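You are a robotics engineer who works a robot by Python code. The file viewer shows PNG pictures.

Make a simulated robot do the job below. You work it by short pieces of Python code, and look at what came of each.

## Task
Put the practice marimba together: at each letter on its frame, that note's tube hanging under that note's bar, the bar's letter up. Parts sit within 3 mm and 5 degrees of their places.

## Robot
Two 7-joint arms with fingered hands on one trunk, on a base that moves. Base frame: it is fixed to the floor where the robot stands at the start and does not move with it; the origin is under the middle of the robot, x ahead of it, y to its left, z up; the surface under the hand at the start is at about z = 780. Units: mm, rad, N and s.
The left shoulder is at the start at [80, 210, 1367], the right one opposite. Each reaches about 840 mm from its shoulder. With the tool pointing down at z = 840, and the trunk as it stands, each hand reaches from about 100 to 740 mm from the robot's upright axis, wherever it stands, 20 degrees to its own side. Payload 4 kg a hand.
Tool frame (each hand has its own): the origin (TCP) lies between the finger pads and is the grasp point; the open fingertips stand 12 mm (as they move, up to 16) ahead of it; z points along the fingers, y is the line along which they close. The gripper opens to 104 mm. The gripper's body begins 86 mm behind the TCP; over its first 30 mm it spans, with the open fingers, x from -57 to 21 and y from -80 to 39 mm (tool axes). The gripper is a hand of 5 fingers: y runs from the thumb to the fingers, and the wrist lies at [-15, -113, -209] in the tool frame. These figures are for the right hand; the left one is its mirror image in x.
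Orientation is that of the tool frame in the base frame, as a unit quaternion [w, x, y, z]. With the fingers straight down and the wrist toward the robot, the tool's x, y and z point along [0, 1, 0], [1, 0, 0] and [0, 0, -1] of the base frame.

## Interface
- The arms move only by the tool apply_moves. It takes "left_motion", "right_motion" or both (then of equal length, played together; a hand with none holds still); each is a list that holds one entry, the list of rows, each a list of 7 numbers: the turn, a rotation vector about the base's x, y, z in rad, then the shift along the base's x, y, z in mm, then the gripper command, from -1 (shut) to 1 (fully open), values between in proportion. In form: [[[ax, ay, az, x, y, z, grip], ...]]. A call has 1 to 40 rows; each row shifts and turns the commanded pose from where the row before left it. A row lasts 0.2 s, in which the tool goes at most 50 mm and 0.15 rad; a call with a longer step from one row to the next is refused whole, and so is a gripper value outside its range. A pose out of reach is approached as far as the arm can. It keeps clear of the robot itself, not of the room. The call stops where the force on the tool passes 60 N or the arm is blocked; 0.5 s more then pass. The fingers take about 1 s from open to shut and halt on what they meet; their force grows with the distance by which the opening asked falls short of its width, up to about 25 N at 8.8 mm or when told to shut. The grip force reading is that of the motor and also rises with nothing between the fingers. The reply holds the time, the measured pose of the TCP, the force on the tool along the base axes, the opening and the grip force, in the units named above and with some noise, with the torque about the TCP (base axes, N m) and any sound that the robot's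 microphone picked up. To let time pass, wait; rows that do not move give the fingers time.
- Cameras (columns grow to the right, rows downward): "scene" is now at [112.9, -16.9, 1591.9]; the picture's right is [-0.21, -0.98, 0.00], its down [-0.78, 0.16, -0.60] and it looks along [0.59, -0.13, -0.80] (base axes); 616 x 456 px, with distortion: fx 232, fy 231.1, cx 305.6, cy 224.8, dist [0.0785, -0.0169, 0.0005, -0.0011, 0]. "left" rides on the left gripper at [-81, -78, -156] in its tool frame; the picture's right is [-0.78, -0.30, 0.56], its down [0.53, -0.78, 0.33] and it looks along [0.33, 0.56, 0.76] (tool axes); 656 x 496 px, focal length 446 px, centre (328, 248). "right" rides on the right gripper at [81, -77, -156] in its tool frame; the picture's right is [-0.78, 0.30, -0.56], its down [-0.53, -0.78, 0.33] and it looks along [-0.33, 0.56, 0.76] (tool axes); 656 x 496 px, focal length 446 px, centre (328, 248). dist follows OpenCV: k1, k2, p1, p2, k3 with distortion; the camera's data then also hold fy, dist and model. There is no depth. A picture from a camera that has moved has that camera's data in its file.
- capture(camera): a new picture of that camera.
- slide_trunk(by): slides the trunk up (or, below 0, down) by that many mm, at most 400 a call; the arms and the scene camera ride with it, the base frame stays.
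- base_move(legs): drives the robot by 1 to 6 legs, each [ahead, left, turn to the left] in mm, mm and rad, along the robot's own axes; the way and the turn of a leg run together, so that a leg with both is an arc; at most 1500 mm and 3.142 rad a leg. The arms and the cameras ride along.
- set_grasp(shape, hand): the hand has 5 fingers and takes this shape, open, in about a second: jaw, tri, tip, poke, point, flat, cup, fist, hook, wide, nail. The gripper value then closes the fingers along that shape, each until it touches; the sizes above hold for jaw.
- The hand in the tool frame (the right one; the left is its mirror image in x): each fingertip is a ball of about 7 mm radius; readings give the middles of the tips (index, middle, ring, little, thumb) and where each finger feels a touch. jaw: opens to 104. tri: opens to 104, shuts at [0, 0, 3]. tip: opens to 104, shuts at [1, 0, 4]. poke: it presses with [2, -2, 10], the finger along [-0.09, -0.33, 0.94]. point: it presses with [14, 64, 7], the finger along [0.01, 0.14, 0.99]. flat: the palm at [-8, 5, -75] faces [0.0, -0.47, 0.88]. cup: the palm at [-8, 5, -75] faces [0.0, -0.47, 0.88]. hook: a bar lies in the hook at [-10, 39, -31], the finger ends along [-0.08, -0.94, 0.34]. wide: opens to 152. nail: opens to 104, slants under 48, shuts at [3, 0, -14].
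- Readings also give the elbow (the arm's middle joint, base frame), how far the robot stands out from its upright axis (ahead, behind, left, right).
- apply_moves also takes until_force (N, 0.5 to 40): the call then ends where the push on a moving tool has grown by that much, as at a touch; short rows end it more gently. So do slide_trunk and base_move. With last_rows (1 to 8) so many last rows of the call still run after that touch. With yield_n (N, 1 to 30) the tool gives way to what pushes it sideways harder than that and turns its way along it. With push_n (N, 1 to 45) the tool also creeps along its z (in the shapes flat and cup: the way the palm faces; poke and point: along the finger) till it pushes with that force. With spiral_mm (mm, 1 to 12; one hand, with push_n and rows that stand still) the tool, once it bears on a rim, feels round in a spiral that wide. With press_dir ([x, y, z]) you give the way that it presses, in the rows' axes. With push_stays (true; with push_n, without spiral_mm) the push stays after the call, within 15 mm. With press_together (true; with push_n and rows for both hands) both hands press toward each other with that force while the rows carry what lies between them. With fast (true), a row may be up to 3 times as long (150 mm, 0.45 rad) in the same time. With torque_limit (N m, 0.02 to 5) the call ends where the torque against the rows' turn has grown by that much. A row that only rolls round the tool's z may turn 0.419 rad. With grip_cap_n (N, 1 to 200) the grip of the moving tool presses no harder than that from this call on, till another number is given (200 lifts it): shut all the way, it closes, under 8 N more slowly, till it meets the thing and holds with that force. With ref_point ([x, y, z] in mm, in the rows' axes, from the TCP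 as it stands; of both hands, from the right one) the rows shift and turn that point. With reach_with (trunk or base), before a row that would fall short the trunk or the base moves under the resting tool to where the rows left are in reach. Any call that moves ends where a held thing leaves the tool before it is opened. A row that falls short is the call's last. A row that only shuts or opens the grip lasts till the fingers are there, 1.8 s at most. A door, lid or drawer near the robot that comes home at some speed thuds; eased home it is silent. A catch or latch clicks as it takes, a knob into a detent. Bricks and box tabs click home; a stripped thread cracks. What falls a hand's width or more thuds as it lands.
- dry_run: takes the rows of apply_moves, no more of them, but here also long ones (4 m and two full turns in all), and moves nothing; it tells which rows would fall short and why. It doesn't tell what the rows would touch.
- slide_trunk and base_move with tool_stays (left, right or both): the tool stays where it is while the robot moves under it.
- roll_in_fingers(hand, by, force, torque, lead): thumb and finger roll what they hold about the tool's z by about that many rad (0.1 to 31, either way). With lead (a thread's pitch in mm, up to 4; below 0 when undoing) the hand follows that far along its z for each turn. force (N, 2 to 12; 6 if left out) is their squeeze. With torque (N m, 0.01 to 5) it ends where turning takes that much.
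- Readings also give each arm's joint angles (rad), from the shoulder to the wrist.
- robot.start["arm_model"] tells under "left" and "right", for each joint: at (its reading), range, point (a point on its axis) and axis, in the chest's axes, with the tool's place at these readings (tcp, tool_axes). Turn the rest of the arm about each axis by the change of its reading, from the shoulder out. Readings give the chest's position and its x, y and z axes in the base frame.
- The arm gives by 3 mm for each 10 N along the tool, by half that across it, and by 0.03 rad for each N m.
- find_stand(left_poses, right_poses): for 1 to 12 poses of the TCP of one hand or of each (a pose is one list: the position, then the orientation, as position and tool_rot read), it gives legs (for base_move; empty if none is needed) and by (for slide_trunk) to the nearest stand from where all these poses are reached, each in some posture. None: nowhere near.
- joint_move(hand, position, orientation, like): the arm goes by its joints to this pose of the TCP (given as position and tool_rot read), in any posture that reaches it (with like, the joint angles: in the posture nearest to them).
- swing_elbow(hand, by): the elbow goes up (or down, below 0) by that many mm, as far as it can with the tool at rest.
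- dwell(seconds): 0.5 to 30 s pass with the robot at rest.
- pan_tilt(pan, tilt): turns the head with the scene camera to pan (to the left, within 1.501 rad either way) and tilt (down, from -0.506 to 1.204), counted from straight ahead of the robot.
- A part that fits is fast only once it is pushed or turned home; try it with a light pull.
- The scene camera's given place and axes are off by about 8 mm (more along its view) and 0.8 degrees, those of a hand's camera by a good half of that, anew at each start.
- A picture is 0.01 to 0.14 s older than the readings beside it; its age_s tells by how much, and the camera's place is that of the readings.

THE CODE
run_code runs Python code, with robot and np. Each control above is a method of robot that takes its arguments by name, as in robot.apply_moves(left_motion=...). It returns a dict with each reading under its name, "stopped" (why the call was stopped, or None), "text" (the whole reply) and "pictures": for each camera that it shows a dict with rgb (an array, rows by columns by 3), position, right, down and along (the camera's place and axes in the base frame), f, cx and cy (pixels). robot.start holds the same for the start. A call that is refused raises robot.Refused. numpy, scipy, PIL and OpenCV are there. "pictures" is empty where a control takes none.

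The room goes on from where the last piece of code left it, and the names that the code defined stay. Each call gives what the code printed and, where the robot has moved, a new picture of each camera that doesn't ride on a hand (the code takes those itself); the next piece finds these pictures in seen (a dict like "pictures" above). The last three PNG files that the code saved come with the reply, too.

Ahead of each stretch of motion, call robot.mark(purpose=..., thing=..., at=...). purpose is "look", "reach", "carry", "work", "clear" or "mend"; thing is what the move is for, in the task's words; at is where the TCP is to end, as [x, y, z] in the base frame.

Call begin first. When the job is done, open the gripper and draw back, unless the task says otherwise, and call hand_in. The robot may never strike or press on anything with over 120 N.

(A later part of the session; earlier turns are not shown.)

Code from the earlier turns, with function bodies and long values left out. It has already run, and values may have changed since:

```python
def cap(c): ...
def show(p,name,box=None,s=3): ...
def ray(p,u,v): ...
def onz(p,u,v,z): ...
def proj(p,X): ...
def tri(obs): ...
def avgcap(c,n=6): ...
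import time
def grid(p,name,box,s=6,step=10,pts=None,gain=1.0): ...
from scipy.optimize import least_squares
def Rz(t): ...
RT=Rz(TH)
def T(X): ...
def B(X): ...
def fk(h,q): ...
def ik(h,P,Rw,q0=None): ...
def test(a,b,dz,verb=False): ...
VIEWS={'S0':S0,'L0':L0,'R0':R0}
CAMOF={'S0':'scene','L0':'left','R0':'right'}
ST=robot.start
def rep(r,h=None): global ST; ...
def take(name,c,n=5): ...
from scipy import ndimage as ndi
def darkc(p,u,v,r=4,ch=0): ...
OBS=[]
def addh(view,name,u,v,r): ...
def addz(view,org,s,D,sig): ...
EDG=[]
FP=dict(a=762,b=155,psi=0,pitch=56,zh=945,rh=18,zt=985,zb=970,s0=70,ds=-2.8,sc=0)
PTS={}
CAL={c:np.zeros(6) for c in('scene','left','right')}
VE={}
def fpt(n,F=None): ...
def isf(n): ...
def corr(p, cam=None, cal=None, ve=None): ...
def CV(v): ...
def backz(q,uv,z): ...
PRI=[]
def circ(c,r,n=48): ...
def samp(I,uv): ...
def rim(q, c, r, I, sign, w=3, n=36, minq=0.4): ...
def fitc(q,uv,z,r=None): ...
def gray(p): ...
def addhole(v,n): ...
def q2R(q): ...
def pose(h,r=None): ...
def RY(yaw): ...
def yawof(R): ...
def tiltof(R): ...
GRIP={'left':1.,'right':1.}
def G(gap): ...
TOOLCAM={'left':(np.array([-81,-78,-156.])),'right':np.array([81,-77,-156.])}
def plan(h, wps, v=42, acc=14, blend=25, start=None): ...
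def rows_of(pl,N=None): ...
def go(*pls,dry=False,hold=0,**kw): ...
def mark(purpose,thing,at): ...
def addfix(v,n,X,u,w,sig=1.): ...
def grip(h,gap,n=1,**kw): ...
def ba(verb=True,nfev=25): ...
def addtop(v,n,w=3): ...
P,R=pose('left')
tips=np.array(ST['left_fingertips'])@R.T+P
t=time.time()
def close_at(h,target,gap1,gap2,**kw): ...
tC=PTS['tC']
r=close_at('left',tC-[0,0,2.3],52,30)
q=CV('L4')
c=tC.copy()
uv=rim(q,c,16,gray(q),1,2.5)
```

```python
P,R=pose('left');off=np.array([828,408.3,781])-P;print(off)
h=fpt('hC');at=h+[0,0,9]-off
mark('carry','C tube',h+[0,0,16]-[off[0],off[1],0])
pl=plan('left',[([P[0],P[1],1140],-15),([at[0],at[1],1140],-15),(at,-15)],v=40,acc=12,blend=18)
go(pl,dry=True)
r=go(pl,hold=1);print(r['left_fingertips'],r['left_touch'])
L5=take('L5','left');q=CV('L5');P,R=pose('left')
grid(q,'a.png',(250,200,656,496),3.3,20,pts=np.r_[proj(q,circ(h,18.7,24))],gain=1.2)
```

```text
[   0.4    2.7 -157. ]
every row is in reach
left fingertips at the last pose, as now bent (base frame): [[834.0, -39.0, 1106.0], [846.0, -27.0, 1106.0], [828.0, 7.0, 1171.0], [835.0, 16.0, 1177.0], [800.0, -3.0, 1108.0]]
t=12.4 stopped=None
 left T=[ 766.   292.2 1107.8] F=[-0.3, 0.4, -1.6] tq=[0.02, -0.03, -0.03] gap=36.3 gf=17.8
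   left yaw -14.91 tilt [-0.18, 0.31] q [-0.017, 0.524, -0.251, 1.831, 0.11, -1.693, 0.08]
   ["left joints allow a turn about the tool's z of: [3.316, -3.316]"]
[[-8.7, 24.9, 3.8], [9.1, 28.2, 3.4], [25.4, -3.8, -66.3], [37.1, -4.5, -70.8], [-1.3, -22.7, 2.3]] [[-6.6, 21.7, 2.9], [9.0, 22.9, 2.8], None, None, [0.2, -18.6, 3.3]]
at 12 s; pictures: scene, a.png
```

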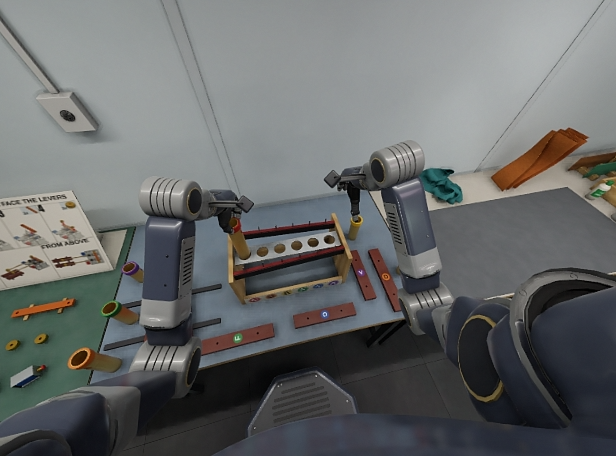

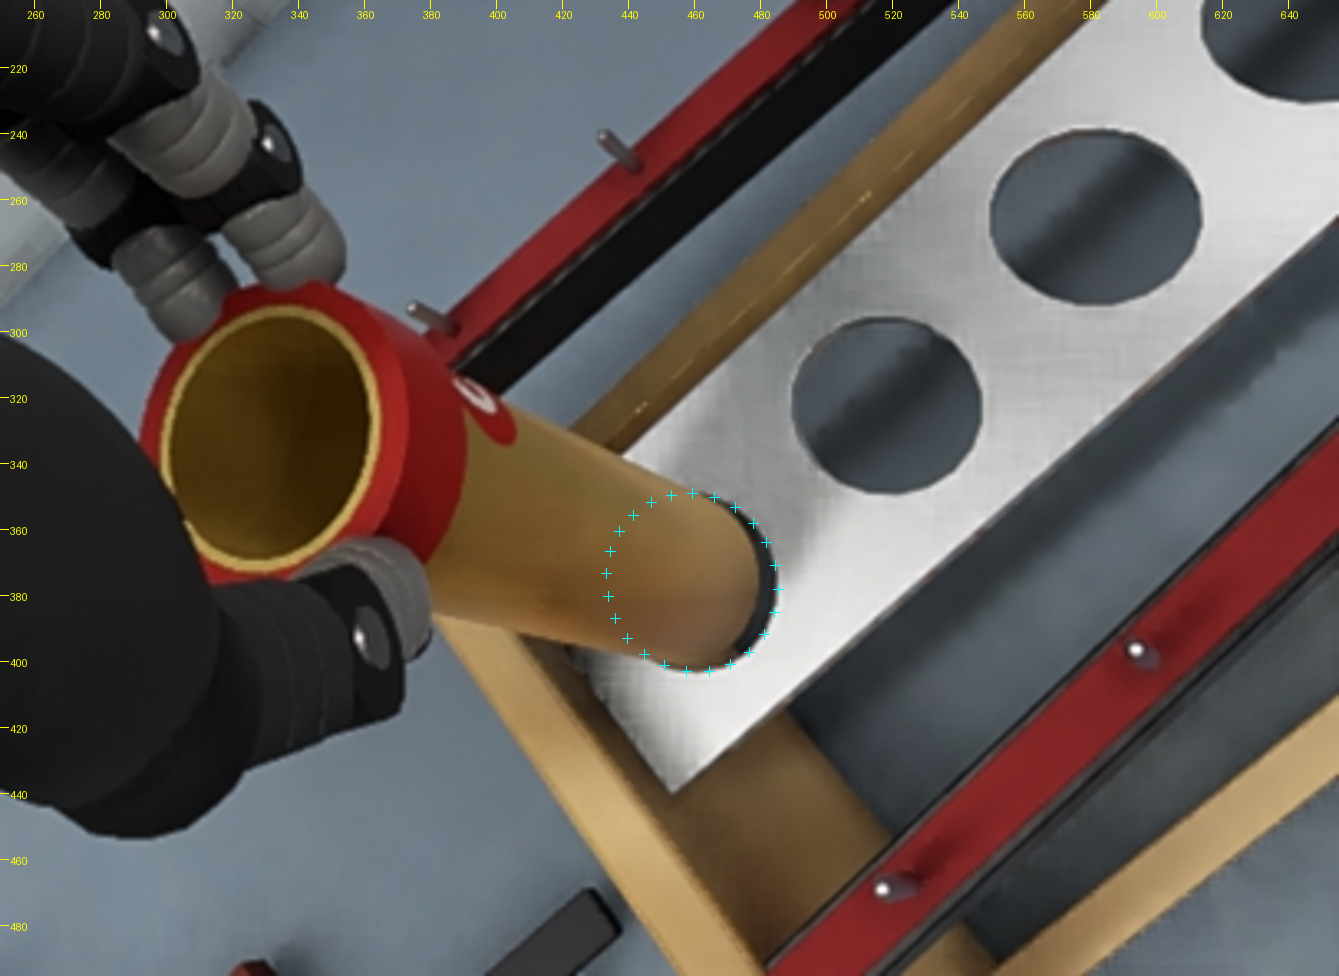

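```python
RTUBE=17.7
def fittop(q,c0,w=3):
    # 3D centre of a level tube mouth with known radius
    c=np.array(c0,float)
    for k in range(3):
        uv=rim(q,c,FP['rt'],gray(q),1,w if k==0 else 1.2,n=36)
        def f(x):
            X,_=backz(q,uv,x[2]);return np.r_[np.linalg.norm(X[:,:2]-x[:2],axis=1)-FP['rt']]
        c=least_squares(f,c,loss='cauchy',f_scale=.15).x
    return c
def sil(q,top,bot,ts,arc):
    d=bot-top;L=np.linalg.norm(d);d=d/L;o=q['position'];w=o-top;w=w-d*(w@d);D=np.linalg.norm(w);w/=D;n=np.cross(d,w)
    al=np.arccos(RTUBE/D);X=[];N=[]
    for s in(1,-1):
        e=np.cos(al)*w+s*np.sin(al)*n
        for t in ts: X.append(top+d*t+RTUBE*e);N.append(e)
    for a in arc:
        e=np.cos(a)*w+np.sin(a)*n;X.append(bot+RTUBE*e);N.append(e)
    X=np.array(X);U=proj(q,X);k=2*len(ts);Nn=proj(q,X+.5*np.array(N))-U
    tg=np.gradient(U[k:],axis=0);m=np.c_[tg[:,1],-tg[:,0]];m*=np.sign((m*Nn[k:]).sum(1))[:,None]
    for j in(0,len(ts)):
        t=U[j+len(ts)-1]-U[j];mm=np.array([t[1],-t[0]]);Nn[j:j+len(ts)]=mm*np.sign(mm@Nn[j])
    Nn[k:]=m
    return U,Nn/np.linalg.norm(Nn,axis=1)[:,None]
def fitbot(q,top,bot0,Lfix=None,name=None,w0=7):
    I=np.asarray(q['rgb'],float);C=(I[:,:,0]-I[:,:,2])/(I.sum(2)+30)*300
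    bot=np.array(bot0,float);L=Lfix or top[2]-bot[2];ts=np.linspace(max(L-70,42),L-6,10);arc=np.linspace(-1.1,1.1,15)
    for w in(w0,3,2):
        U,N=sil(q,top,bot,ts,arc);s=np.arange(-w,w+.01,.1);Pp=U[None]+s[:,None,None]*N[None]
        Gc=-np.gradient(ndi.gaussian_filter1d(samp(C,Pp),4,axis=0),axis=0)
        i=Gc.argmax(0);E=Pp[i,np.arange(len(U))]
        # sharpen with brightness edge close by
        s2=np.arange(-1.2,1.21,.1);P2=E[None]+s2[:,None,None]*N[None];Gg=np.abs(np.gradient(samp(I[:,:,0],P2),axis=0))+np.abs(np.gradient(samp(I[:,:,2],P2),axis=0))
        E=P2[Gg.argmax(0),np.arange(len(U))]
        def mk(x):
            if Lfix: return np.r_[x[:2],top[2]-np.sqrt(Lfix**2-np.sum((x[:2]-top[:2])**2))]
            return np.r_[top[:2],x[0]]
        def f(x):
            U2,N2=sil(q,top,mk(x),ts,arc);return ((E-U2)*N2).sum(1)
        so=least_squares(f,bot[:2] if Lfix else bot[2:],loss='soft_l1',f_scale=.4);bot=mk(so.x)
    if name:
        c=proj(q,bot)[0].astype(int);grid(q,name,(c[0]-90,c[1]-60,min(c[0]+60,656),min(c[1]+60,496)),7,10,pts=sil(q,top,bot,ts,arc)[0],gain=1.2)
    return bot,np.round(so.fun,1)
for n in 'DE': addhole('L5',n)
addz('L5',(250,200),3.3,dict(qtC=(413,309),qtD=(604,136),qbD=(634,166),ptC=(882,888),ptD=(1136,650)),.7)
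ba()
q=CV('L3');t3=fittop(q,PTS['tC']);b3,e=fitbot(q,t3,[t3[0],t3[1],786]);print(t3,b3,e);LC=t3[2]-b3[2]
q=CV('L4');t4=fittop(q,PTS['tC']);b4,e=fitbot(q,t4,[t3[0],t3[1],786],LC);print(t4,b4,e)
q=CV('L5');P,R=pose('left');t5=fittop(q,P+[1,3,0]);b5,e=fitbot(q,t5,t5-[0,0,LC],LC,'a.png');print(t5,b5,e,'hole',fpt('hC'),'TCP',P)
```

```text
L5 D [765.1 236.8  18.8] [765.1 236.7 944.9] 0.05 22
L5 E [764.7 180.7  18.9] [764.9 180.7 944.9] 0.06 24
cost 85.5 816
{'a': (764.76, 0.99), 'b': (152.65, 0.54), 'psi': (-0.0036, 0.0018), 'pitch': (56.04, 0.11), 'zh': (944.97, 1.65), 'rh': (18.73, 0.06), 'zt': (989.93, 1.61), 'zb': (970.79, 1.63), 's0': (69.78, 0.19), 'ds': (-3.02, 0.05), 'sc': (-0.0, 1.0), 'rt': (16.11, 0.07)}
scene [ -0.9   8.2 -11.2   7.    3.7  -1.5] [2.  2.2 1.8 2.7 2.3 1.8]
left [-4.7 -0.8 -4.6 -1.3  4.8 -3.2] [0.7 0.6 1.8 1.7 1.8 1.8]
right [-2.5  2.8  6.3 -4.4  1.7  2.2] [1.2 1.  1.5 2.4 2.3 1.9]
[('L2', 'qtD', [0.0, 2.0]), ('L2', 'qbD', [0.3, -2.0])]
[826.5 407.9 938.4] [826.5 407.9 786.7] [ 0.2  0.3  0.3  0.3  0.2  0.3  0.3  0.4  0.4  0.1 -0.2 -0.3 -0.3 -0.2 -0.2 -0.1 -0.2 -0.1 -0.1  0.3 -0.5 -0.4 -0.6 -0.2 -0.6  1.   0.7  1.  -0.4 -0.1 -0.1
 -0.1  0.   1.3  0.4]
[828.9 408.7 937.2] [826.6 408.6 785.5] [ 0.2  0.1  0.1 -0.1  0.3 -0.1  0.2  0.2 -0.1  0.1  0.1  0.1 -0.  -0.   0.1  0.1  0.3  0.2 -0.   0.3  0.1  0.  -0.2 -0.4  0.2 -0.3  1.2 -0.2 -0.1  0.2 -0.3
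 -0.2  0.2  0.   0.1]
code17:37: RuntimeWarning: invalid value encountered in sqrt
  if Lfix: return np.r_[x[:2],top[2]-np.sqrt(Lfix**2-np.sum((x[:2]-top[:2])**2))]
[ 768.7  294.6 1107.4] [764.5 292.5 955.8] [ 1.   0.2  0.4  0.3  0.3  0.3 -0.   0.2  0.1  0.2  0.4 -0.2  0.1  0.7  0.4  0.3  0.3  0.3  0.3  1.5  2.5  0.3  0.1 -0.  -0.  -0.3 -0.2 -0.4 -0.6 -0.4 -0.5
  0.   1.8  2.6  2.3] hole [765.3 292.8 945. ] TCP [ 766.   292.2 1107.8]
at 12 s; pictures: a.png
```

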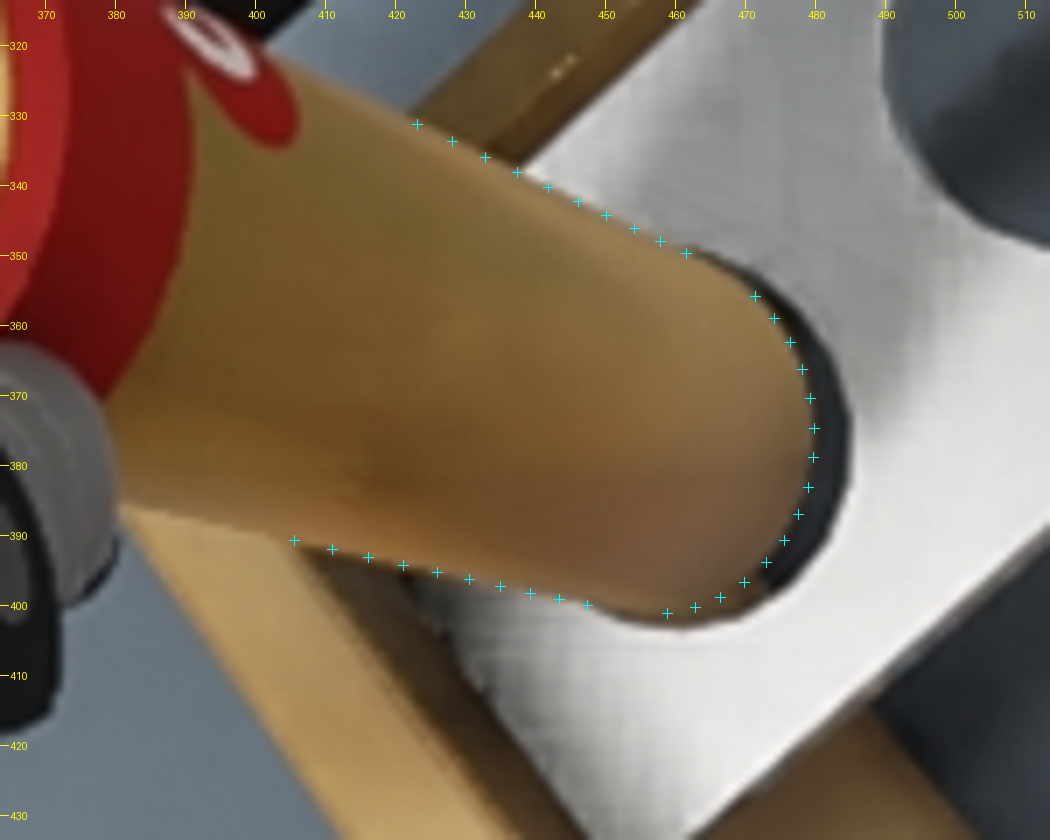

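```python
def insert(h,top,bot,hole,uf=6,over=2.5,dry=False):
    P,R=pose(h);d=(bot-top)/np.linalg.norm(bot-top)
    b1=hole+d*(-5);p1=P+(b1-bot)             # lower end 5 mm above the hole, on its axis
    seat=hole-d*16;p2=P+(seat-top)+d*over
    print('p1',p1,'p2',p2)
    pl=plan(h,[(p1,),(p2,)],v=5,acc=3,blend=2)
    if pl['N']>38: pl=plan(h,[(p1,),(p2,)],v=7,acc=3,blend=2)
    return go(pl,dry=True) if dry else go(pl,until_force=uf)
r=insert('left',t5,b5,fpt('hC'));print(r['left_fingertips'],r['left_touch'])
L6=take('L6','left');q=CV('L6');P,R=pose('left');t6=fittop(q,P+[1,1,0]);print(t6)
grid(q,'a.png',(150,100,656,496),2.6,20,pts=np.r_[proj(q,circ(fpt('hC'),21.9,24))],gain=1.2)
```

```text
p1 [ 766.9  292.5 1102. ] p2 [762.9 290.5 958.9]
t=13.9 stopped=stopped in row 5 (left hand): the force on the tool changed by as much as was asked; the commanded pose now lies on the row's line, as far along as the tool got
 left T=[ 767.6  292.5 1099. ] F=[-0.1, 0.0, 0.7] tq=[0.0, 0.0, -0.05] gap=36.4 gf=17.3
   left yaw -14.81 tilt [-0.17, 0.15] q [-0.016, 0.503, -0.253, 1.822, 0.106, -1.658, 0.075]
   ["left joints allow a turn about the tool's z of: [3.316, -3.142]", "stopped in row 5 (left hand): the force on the tool changed by as much as was asked; the commanded pose now lies on the row's line, as far along as the tool got"]
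[[-8.7, 24.9, 3.8], [9.3, 28.0, 3.6], [25.4, -3.8, -66.3], [37.1, -4.5, -70.8], [0.1, -23.1, 1.5]] [[-7.3, 20.9, 4.8], [8.9, 23.8, 3.3], None, None, [0.7, -18.1, 3.1]]
[ 771.4  295.7 1097.7]
at 14 s; pictures: scene, a.png
```

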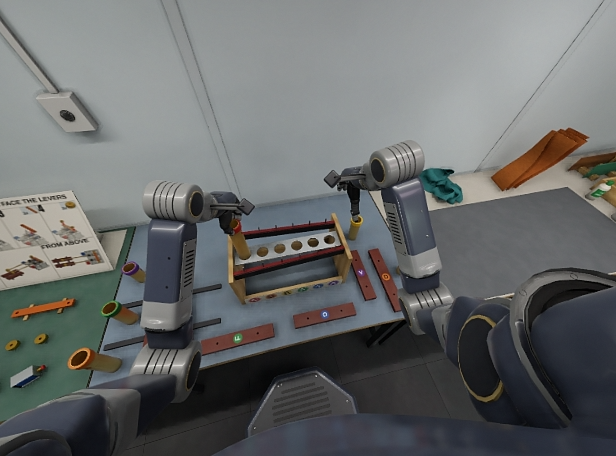

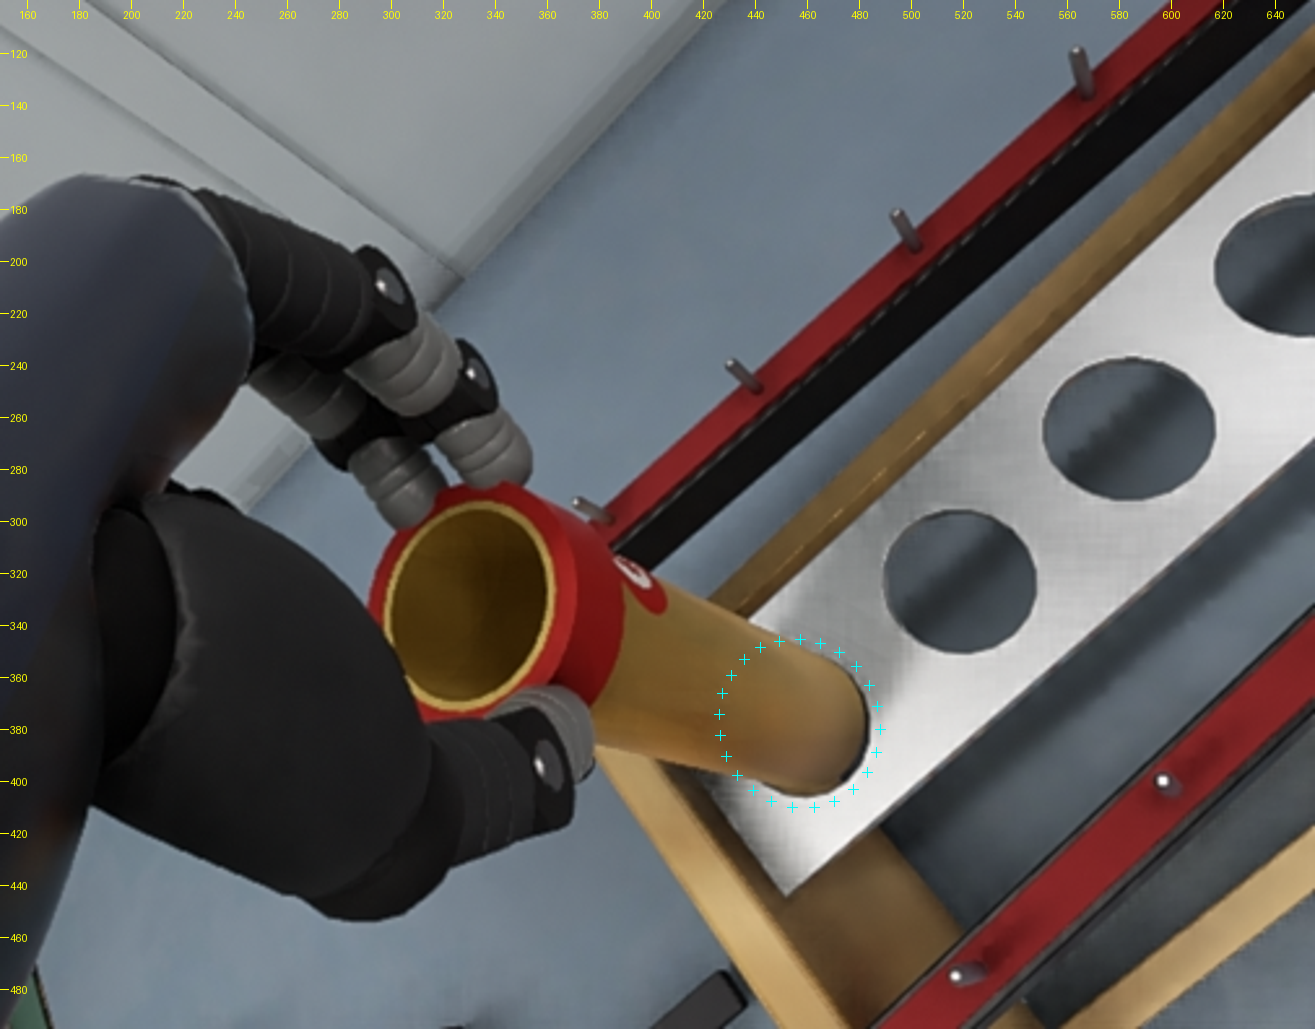

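```python
for n in 'DE': addhole('L6',n)
b6,e=fitbot(q,t6,t6-[4,2,LC],LC,'a.png');print(t6,b6,e,'hole',fpt('hC'),'TCP',P)
grid(q,'b.png',(420,335,500,420),13,10,gain=1.2,pts=proj(q,circ(fpt('hC'),18.73,24)))
S3=take('S3','scene');grid(CV('S3'),'c.png',(215,190,285,280),12,10,gain=1.2,pts=proj(CV('S3'),circ(fpt('hC'),18.73,12)))
```

```text
L6 D [764.3 236.4  18.9] [765.1 236.7 945. ] 0.07 22
L6 E [764.1 180.3  18.9] [764.9 180.7 945. ] 0.03 24
[ 771.4  295.7 1097.7] [763.4 291.  946.3] [ 0.3  0.2 -0.1  0.2 -0.1 -0.4 -0.3  0.5  1.5  2.5  0.   0.   0.1  0.1  0.2  0.4  0.3  0.   0.   1.1  0.5  0.1 -0.   0.1 -0.1 -0.1  0.  -0.3 -0.3 -0.3 -0.1
 -2.   1.2  2.   1.9] hole [765.3 292.8 945. ] TCP [ 767.6  292.5 1099. ]
at 14 s; pictures: a.png, b.png, c.png
```

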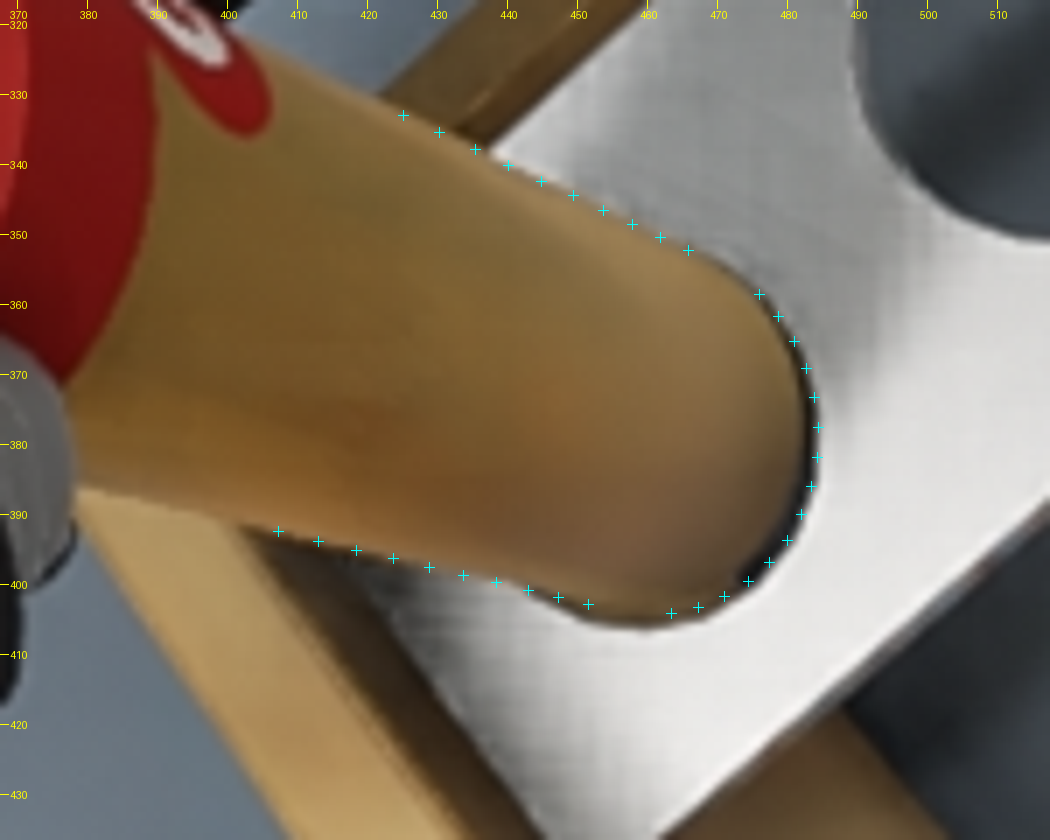

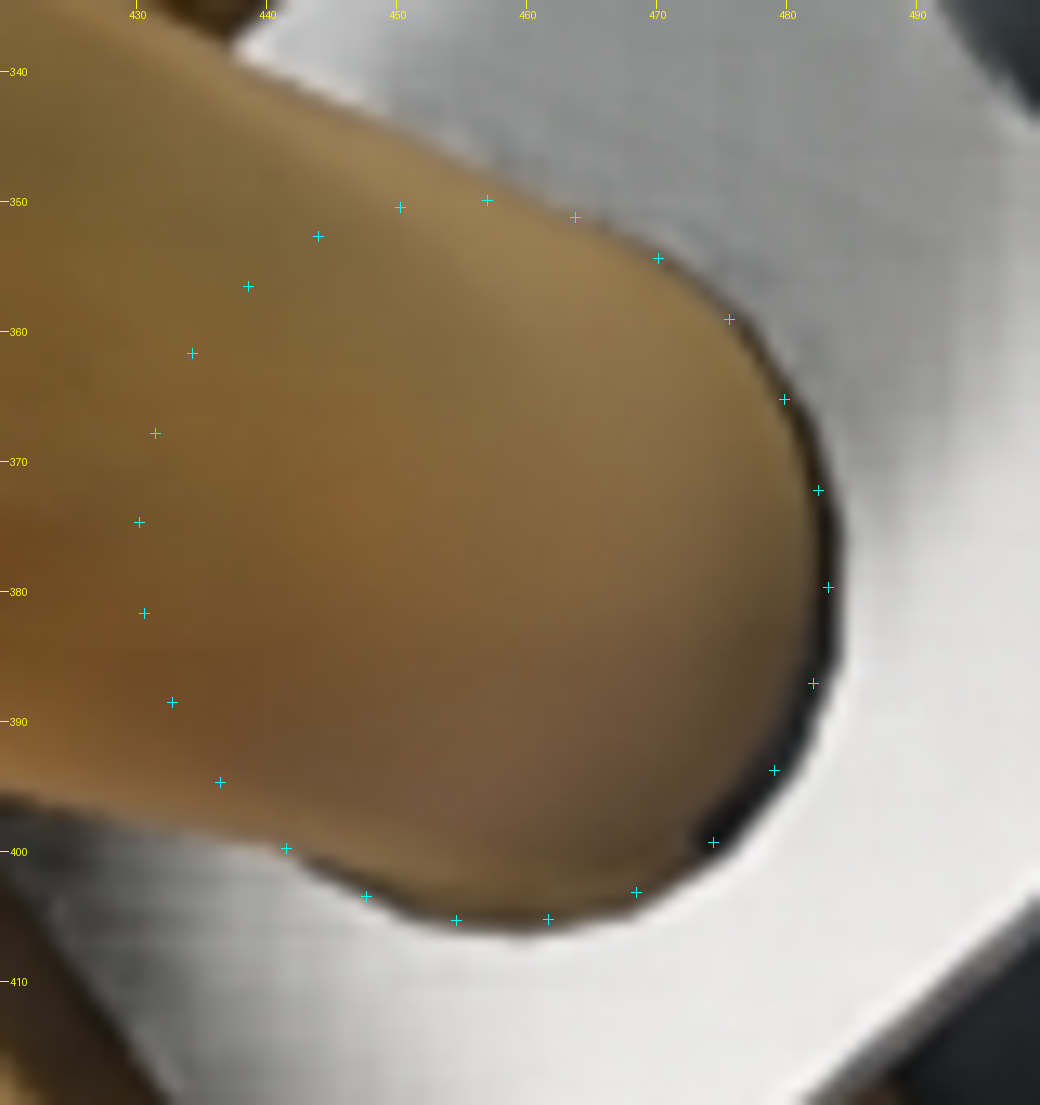

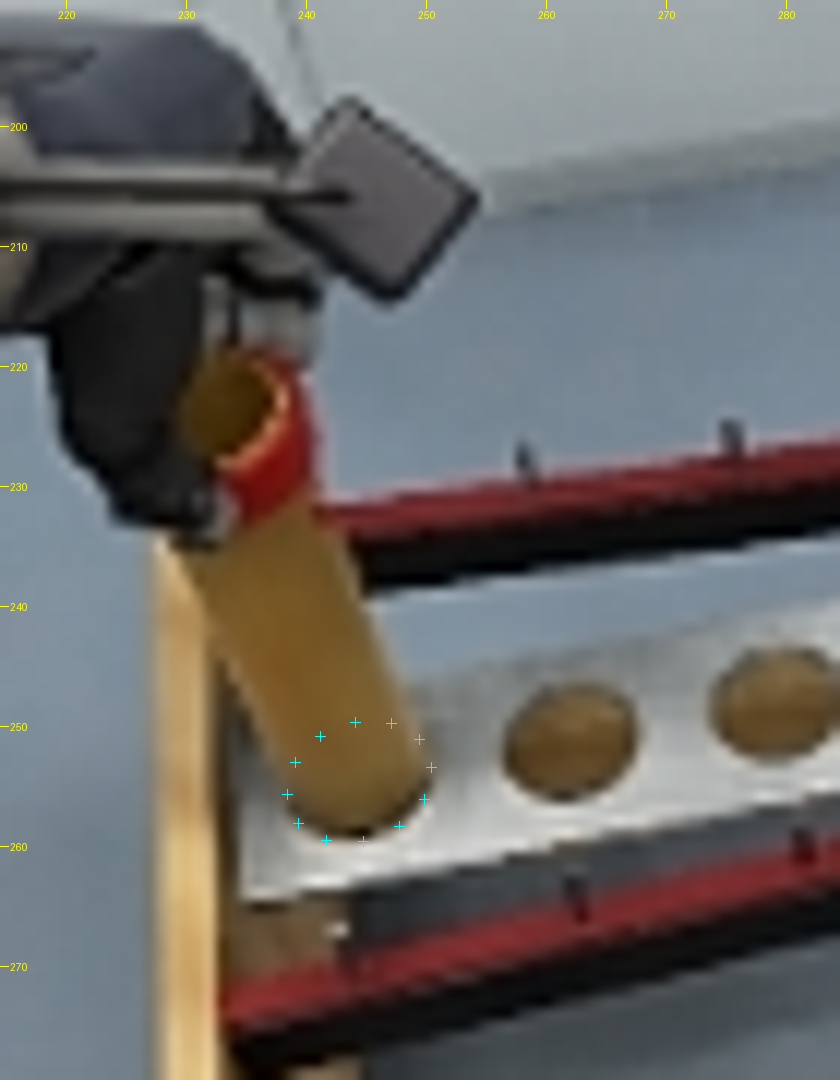

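```python
P,R=pose('left');h=fpt('hC')+[-.8,-.4,0]
p2=P+(h+[0,0,16]-t6)+[0,0,-2.5]
pl=plan('left',[(P+[-1.7,-.2,-3],),(p2,)],v=5,acc=2.5,blend=1)
r=go(pl,until_force=8);print(r['left_fingertips'],r['left_touch'])
L7=take('L7','left');q=CV('L7');P,R=pose('left');t7=fittop(q,P+[3,3,-1]);print(t7)
grid(q,'a.png',(150,100,656,496),2.6,20,pts=np.r_[proj(q,circ(fpt('hC'),21.9,24))],gain=1.2)
```

```text
t=15.1 stopped=stopped in row 4 (left hand): the force on the tool changed by as much as was asked; the commanded pose now lies on the row's line, as far along as the tool got
 left T=[ 764.5  291.2 1099.5] F=[-0.9, 0.5, 2.1] tq=[0.01, 0.03, 0.01] gap=36.4 gf=17.8
   left yaw -14.91 tilt [-0.24, -0.1] q [-0.016, 0.494, -0.253, 1.829, 0.103, -1.655, 0.075]
   ["left joints allow a turn about the tool's z of: [3.316, -3.316]", "stopped in row 4 (left hand): the force on the tool changed by as much as was asked; the commanded pose now lies on the row's line, as far along as the tool got"]
[[-8.7, 24.9, 3.8], [9.3, 28.0, 3.6], [25.4, -3.8, -66.3], [37.1, -4.5, -70.8], [0.1, -23.1, 1.5]] [[-7.0, 21.2, 4.7], [9.3, 23.3, 2.7], None, None, [1.3, -17.5, 2.5]]
[ 770.7  295.6 1097.5]
at 15 s; pictures: scene, a.png
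```

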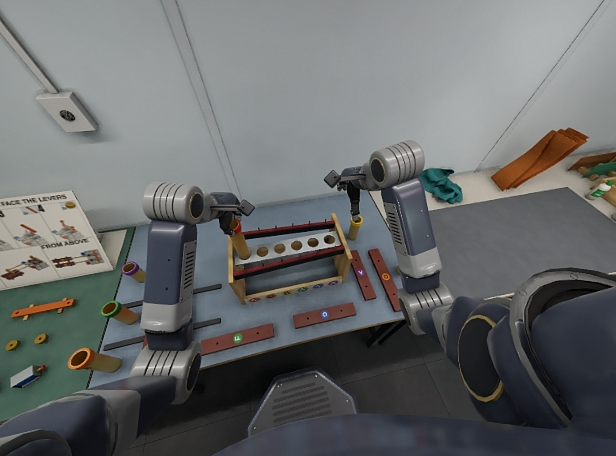

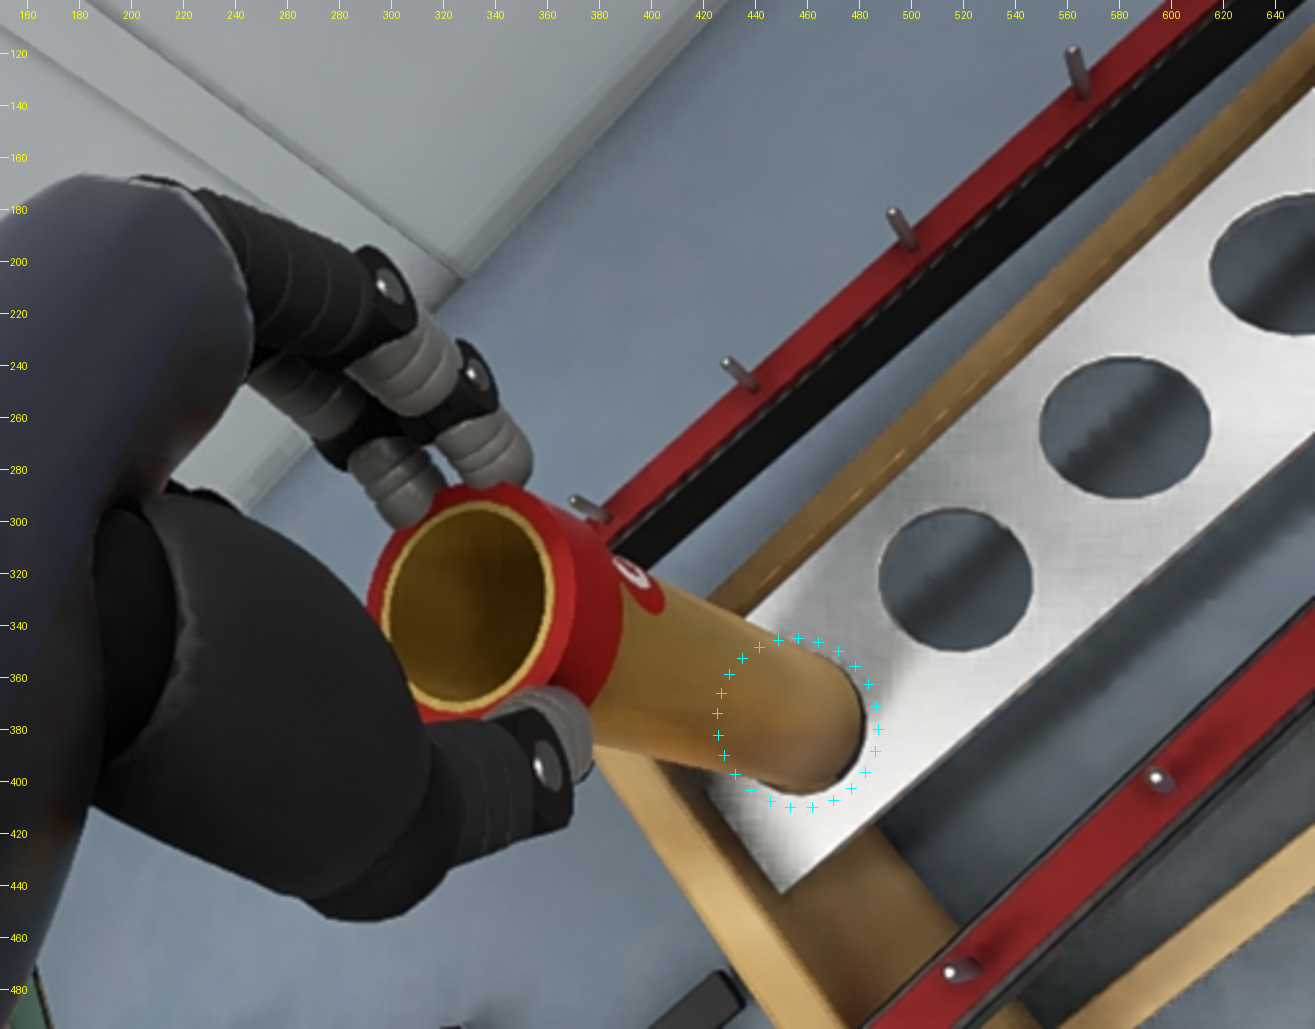

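```python
np.set_printoptions(precision=2)
for n in 'DE': addhole('L7',n)
# camera mount in the tool frame
def tcp_from(p,h):
    M=np.array([p['right'],p['down'],p['along']]).T
    sx=1 if h=='right' else -1
    Mt=np.array([[-.78,.30*sx,-.56*sx],[-.53*sx,-.78,.33],[-.33*sx,.56,.76]]).T
    U,_,Vt=np.linalg.svd(M@Mt.T);R=U@Vt
    return T(np.array(p['position'])-R@TOOLCAM[h]),RT.T@R
for v in['L1','L2','L3','L4','L5','L6','L7']:
    P,R=tcp_from(VIEWS[v],'left');print(v,P,round(yawof(R),2),tiltof(R))
for i in range(6):
    p=cap('left');P,R=tcp_from(p,'left');print(P,round(yawof(R),2),tiltof(R))
grid(CV('L7'),'b.png',(420,335,500,420),13,10,gain=1.5,pts=proj(CV('L7'),circ(fpt('hC'),18.73,24)))
```

```text
L7 D [764.89 236.62  18.83] [765.06 236.72 944.97] 0.05 23
L7 E [764.66 180.58  18.81] [764.86 180.67 944.97] 0.07 24
L1 [ 739.34  410.91 1178.84] -0.61 [ 0.01  0.2  -0.  ]
L2 [825.94 404.89 991.49] -14.91 [-0.05  0.27  0.  ]
L3 [826.   407.42 937.5 ] -14.93 [ 0.28 -0.19  0.  ]
L4 [827.45 407.51 936.26] -14.98 [ 0.25 -0.18  0.  ]
L5 [ 766.4   290.82 1108.03] -15.03 [0.06 0.25 0.  ]
L6 [ 767.87  290.84 1099.66] -14.92 [-0.15  0.05  0.  ]
L7 [ 767.23  290.74 1099.01] -14.91 [-0.16 -0.1  -0.  ]
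[ 767.23  290.74 1099.01] -14.91 [-0.16 -0.1  -0.  ]
[ 767.23  290.74 1099.01] -14.91 [-0.16 -0.1  -0.  ]
[ 767.23  290.74 1099.01] -14.91 [-0.16 -0.1  -0.  ]
[ 767.23  290.74 1099.01] -14.91 [-0.16 -0.1  -0.  ]
[ 767.23  290.74 1099.01] -14.91 [-0.16 -0.1  -0.  ]
[ 767.23  290.74 1099.01] -14.91 [-0.16 -0.1  -0.  ]
at 15 s; pictures: b.png
```

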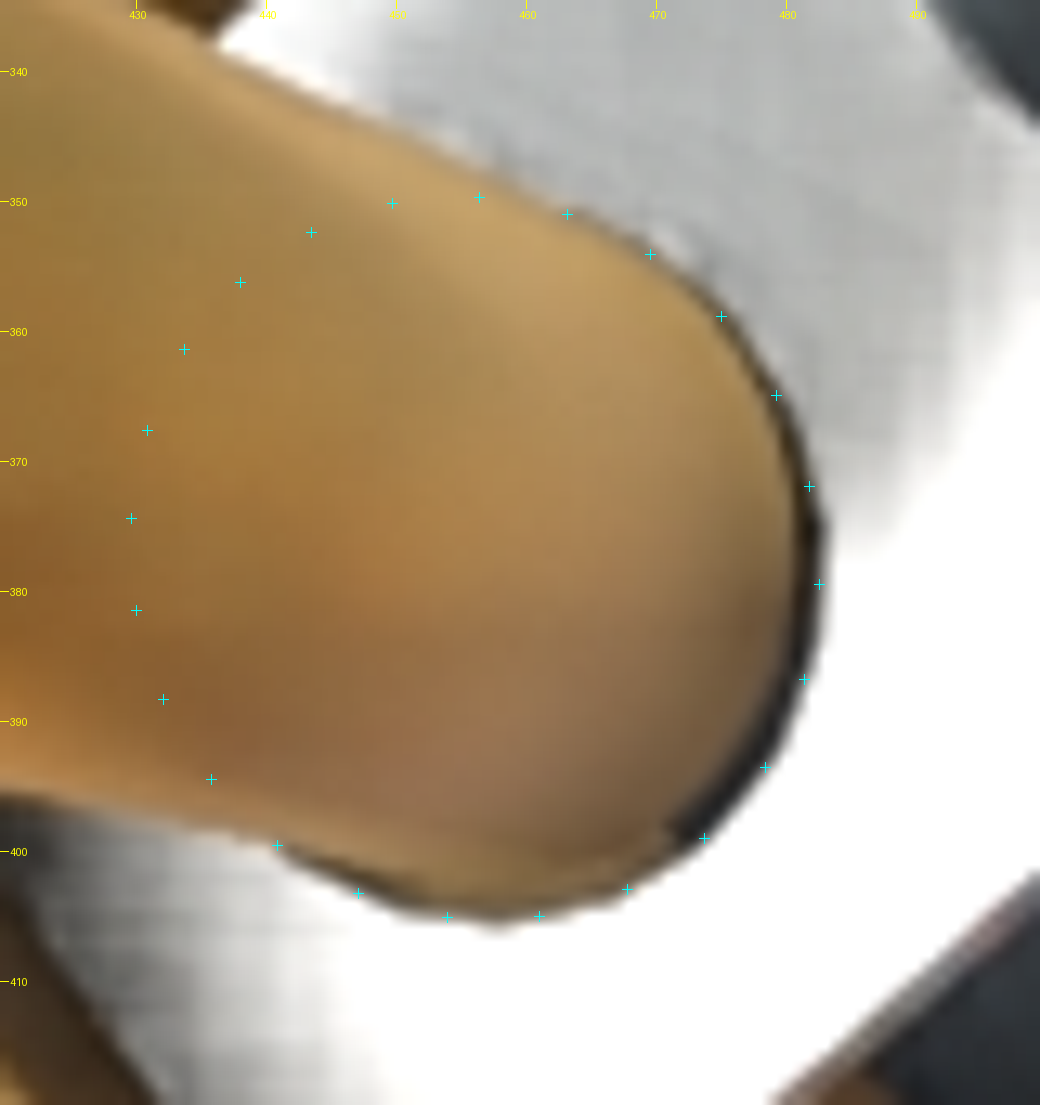

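```python
_last={}
def pose(h,r=None):
    return tcp_from(cap(h),h)
def nudge(h,d,n=1,rot=(0,0,0),**kw):
    row=[*map(float,B(np.array(rot,float))/n),*map(float,B(np.array(d,float))/n),GRIP[h]]
    r=robot.apply_moves(**{h+'_motion':[[row]*n]},**kw);rep(r,h);return r
mark('mend','C tube',[766,291,1102])
r=nudge('left',[-1,.4,3],2)
L8=take('L8','left');q=CV('L8');P,R=pose('left');t8=fittop(q,P+[3,4,-1]);print(P,t8)
for n in 'DE': addhole('L8',n)
b8,e=fitbot(q,t8,t8-[5,3,152],152.3,'a.png',w0=3);print(b8,e,fpt('hC'))
```

```text
t=15.9 stopped=None
 left T=[ 764.36  292.92 1102.  ] F=[0.3, -0.7, -1.4] tq=[-0.02, -0.01, 0.0] gap=36.3 gf=17.9
[ 764.4   292.52 1101.33] [ 767.45  297.24 1100.14]
L8 D [764.27 237.27  18.81] [765.06 236.72 944.97] 0.08 23
L8 E [764.12 181.3   18.82] [764.86 180.67 944.97] 0.08 24
[762.33 292.2  948.01] [ 0.2  0.4  0.6  0.4  0.2 -0.4  0.3  0.2  0.5  1.1 -0.1  0.4  0.1 -0.1  0.1 -0.  -0.   0.2  1.1  1.1  0.7  0.5  0.4  0.3  0.1 -0.1 -0.3 -0.3 -0.4 -0.4 -0.4
 -0.2 -0.2  0.3  0.4] [765.26 292.76 944.97]
at 16 s; pictures: scene, a.png
```

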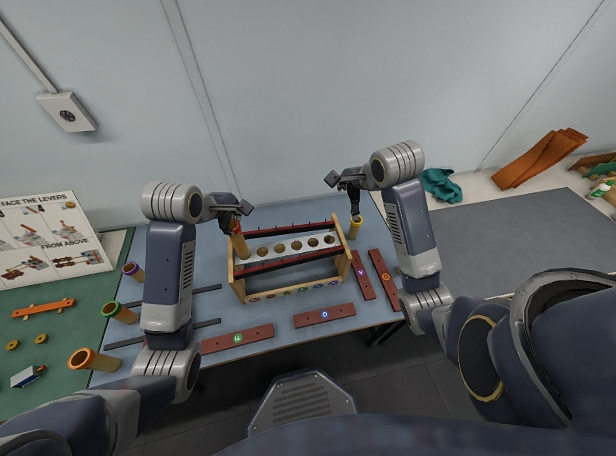

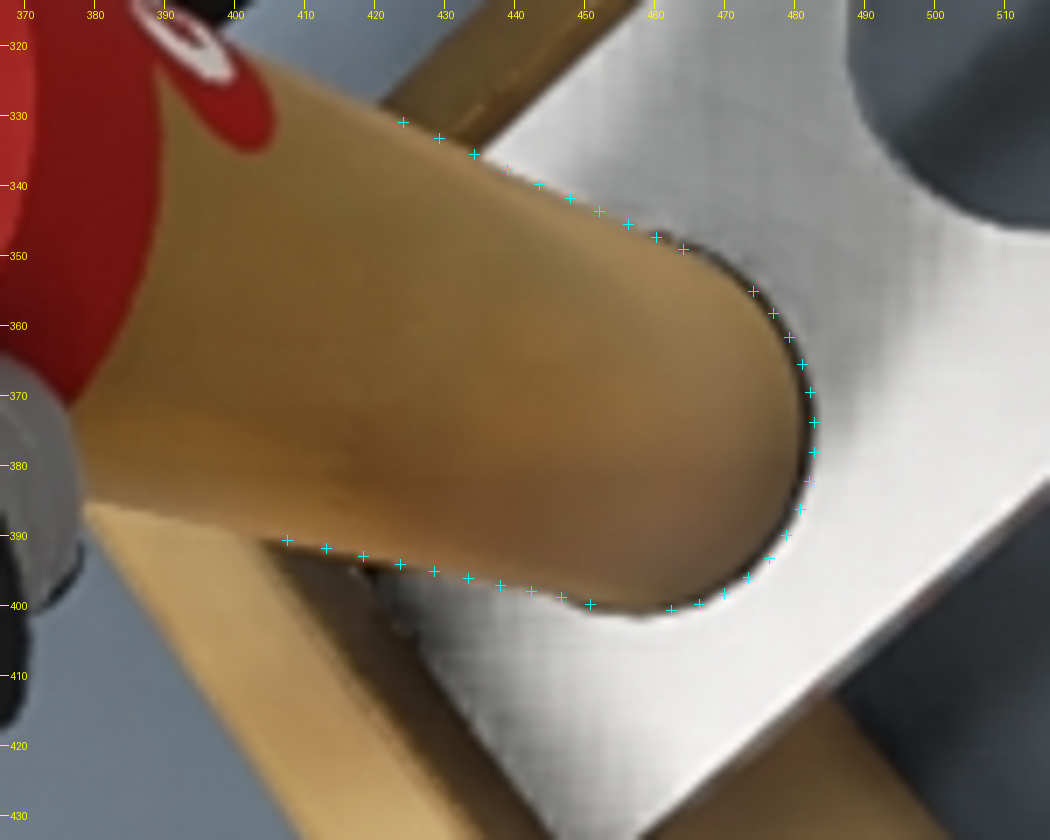

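```python
P,R=pose('left');h=np.array([764.47,293.3,945])
p2=P+(h+[0,0,16]-t8)+[0,0,-2.5]
mark('carry','C tube',p2)
pl=plan('left',[(P+[.2,.2,-7],),(p2,)],v=5,acc=2.5,blend=1)
r=go(pl,until_force=8);print(r['left_fingertips'],r['left_touch'])
L9=take('L9','left');q=CV('L9');P,R=pose('left');t9=fittop(q,P+[3,3,-1]);print(P,t9)
grid(q,'a.png',(150,100,656,496),2.6,20,pts=np.r_[proj(q,circ(fpt('hC'),21.9,24))],gain=1.2)
```

```text
t=22.2 stopped=None
 left T=[759.99 286.94 962.6 ] F=[1.4, 2.5, 6.0] tq=[0.03, -0.1, 0.02] gap=36.3 gf=17.5
   left yaw -14.81 tilt [-0.03, -0.37] q [-0.005, 0.215, -0.271, 1.641, 0.035, -1.196, 0.04]
   ["left joints allow a turn about the tool's z of: [3.142, -2.967]"]
[[-7.8, 25.1, 4.0], [9.3, 28.0, 3.6], [25.4, -3.8, -66.3], [37.1, -4.5, -70.8], [0.8, -22.9, 3.5]] [[-5.8, 21.0, 3.4], [8.9, 23.7, 2.7], None, None, [1.4, -18.1, 2.5]]
[761.38 287.01 962.09] [763.16 291.57 964.16]
at 22 s; pictures: scene, a.png
```

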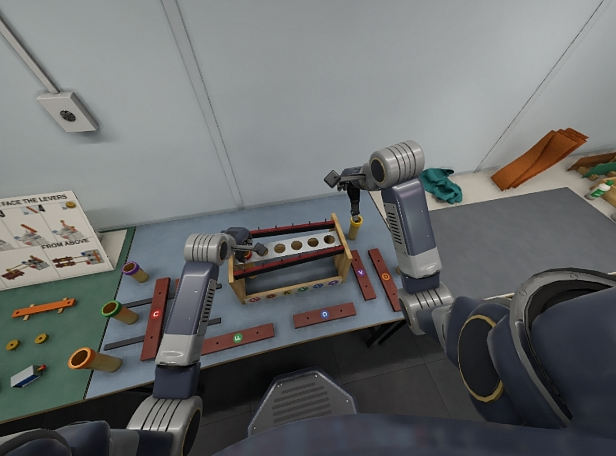

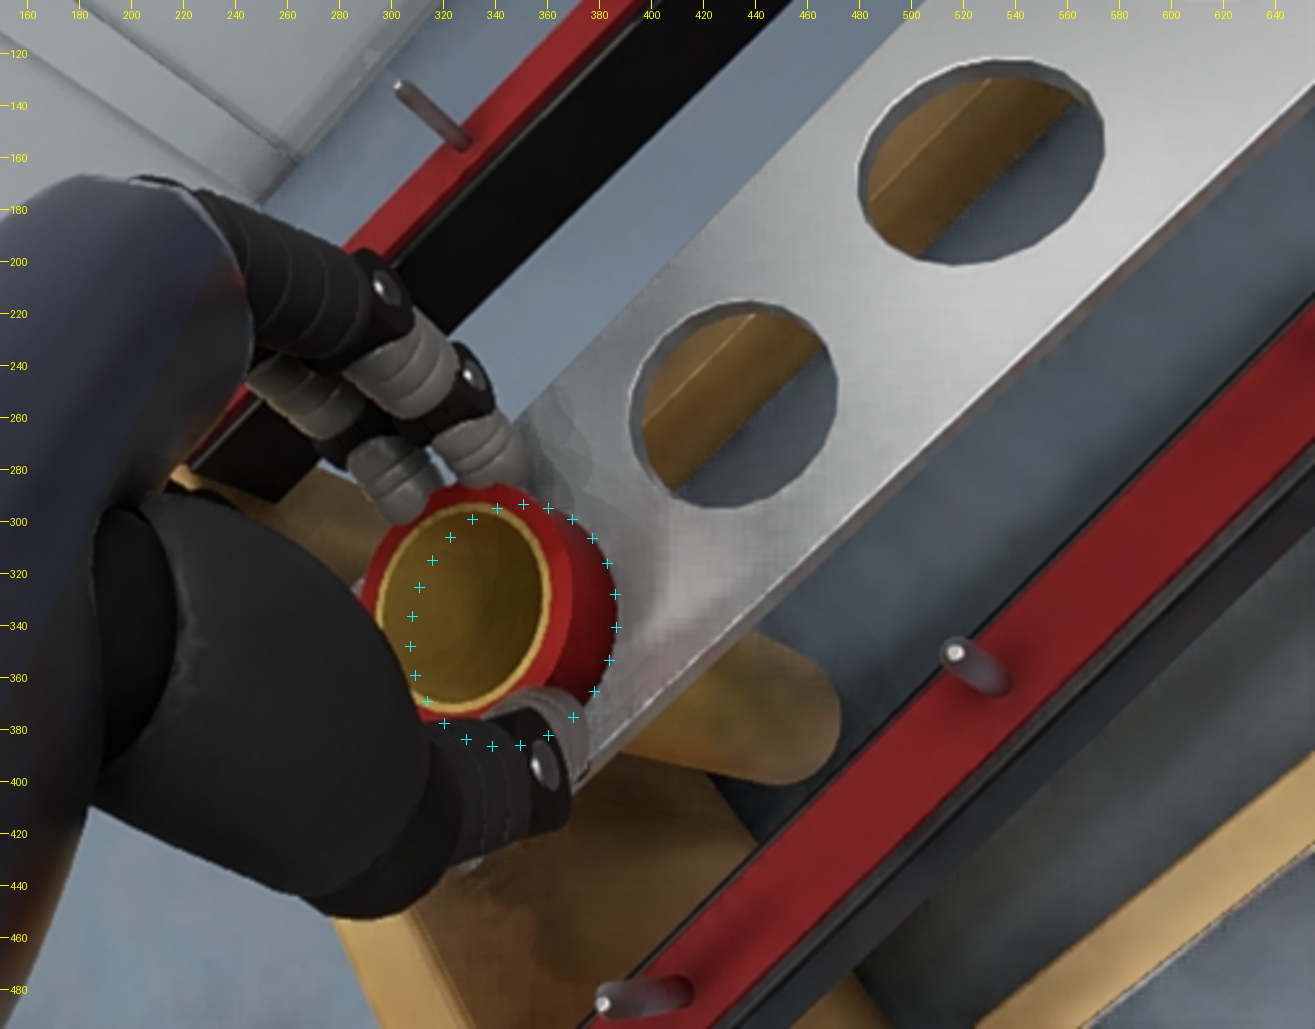

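```python
P,R=pose('left')
mark('clear','C tube',P+[0,0,70])
r=grip('left',54)
r=go(plan('left',[(P+[2,3,75],-15)],v=30,acc=12))
L10=take('L10','left');q=CV('L10')
grid(q,'a.png',(250,0,656,496),2.4,20,pts=np.r_[proj(q,circ(fpt('hC')+[0,0,18],21.9,24))],gain=1.2)
tD=PTS['tD'];mark('reach','D tube',tD-[0,0,3])
pl=plan('left',[([tD[0]+40,tD[1]-80,1030],-5,G(74)),(tD+[0,0,45],0,G(74))],v=45,acc=14,blend=40)
go(pl,dry=True);r=go(pl)
L11=take('L11','left');q=CV('L11')
grid(q,'b.png',(0,0,656,496),2,20,pts=np.r_[proj(q,circ(tD,21.9,24))],gain=1.2)
```

```text
t=24.6 stopped=None
 left T=[762.03 287.23 962.5 ] F=[0.1, 0.2, -0.5] tq=[0.0, 0.01, 0.02] gap=52.9 gf=0.0
   [[-8.5, 33.0, 3.6], [8.6, 34.5, 4.3], [24.2, -6.3, -57.6], [35.6, -7.7, -62.8], [-0.1, -34.9, 2.8]] []
t=26.0 stopped=None
 left T=[ 758.09  291.89 1032.9 ] F=[0.0, 0.1, 0.1] tq=[0.02, 0.01, 0.02] gap=52.9 gf=0.1
   left yaw -15.27 tilt [0.08, 0.1] q [-0.005, 0.328, -0.257, 1.78, 0.072, -1.452, 0.035]
   ["left joints allow a turn about the tool's z of: [3.316, -3.142]"]
every row is in reach
left fingertips at the last pose, as now bent (base frame): [[829.0, 409.0, 958.0], [836.0, 425.0, 958.0], [804.0, 455.0, 1018.0], [807.0, 466.0, 1024.0], [768.0, 443.0, 959.0]]
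t=28.9 stopped=None
 left T=[579.36 702.19 960.4 ] F=[-0.3, -0.4, -0.5] tq=[0.03, 0.0, -0.04] gap=71.2 gf=0.0
   left yaw -0.16 tilt [-0.39, 0.2] q [0.855, 0.246, 0.393, 1.613, 0.515, -1.607, -1.155]
   ["left joints allow a turn about the tool's z of: [2.793, -4.363]"]
at 29 s; pictures: scene, a.png, b.png
```

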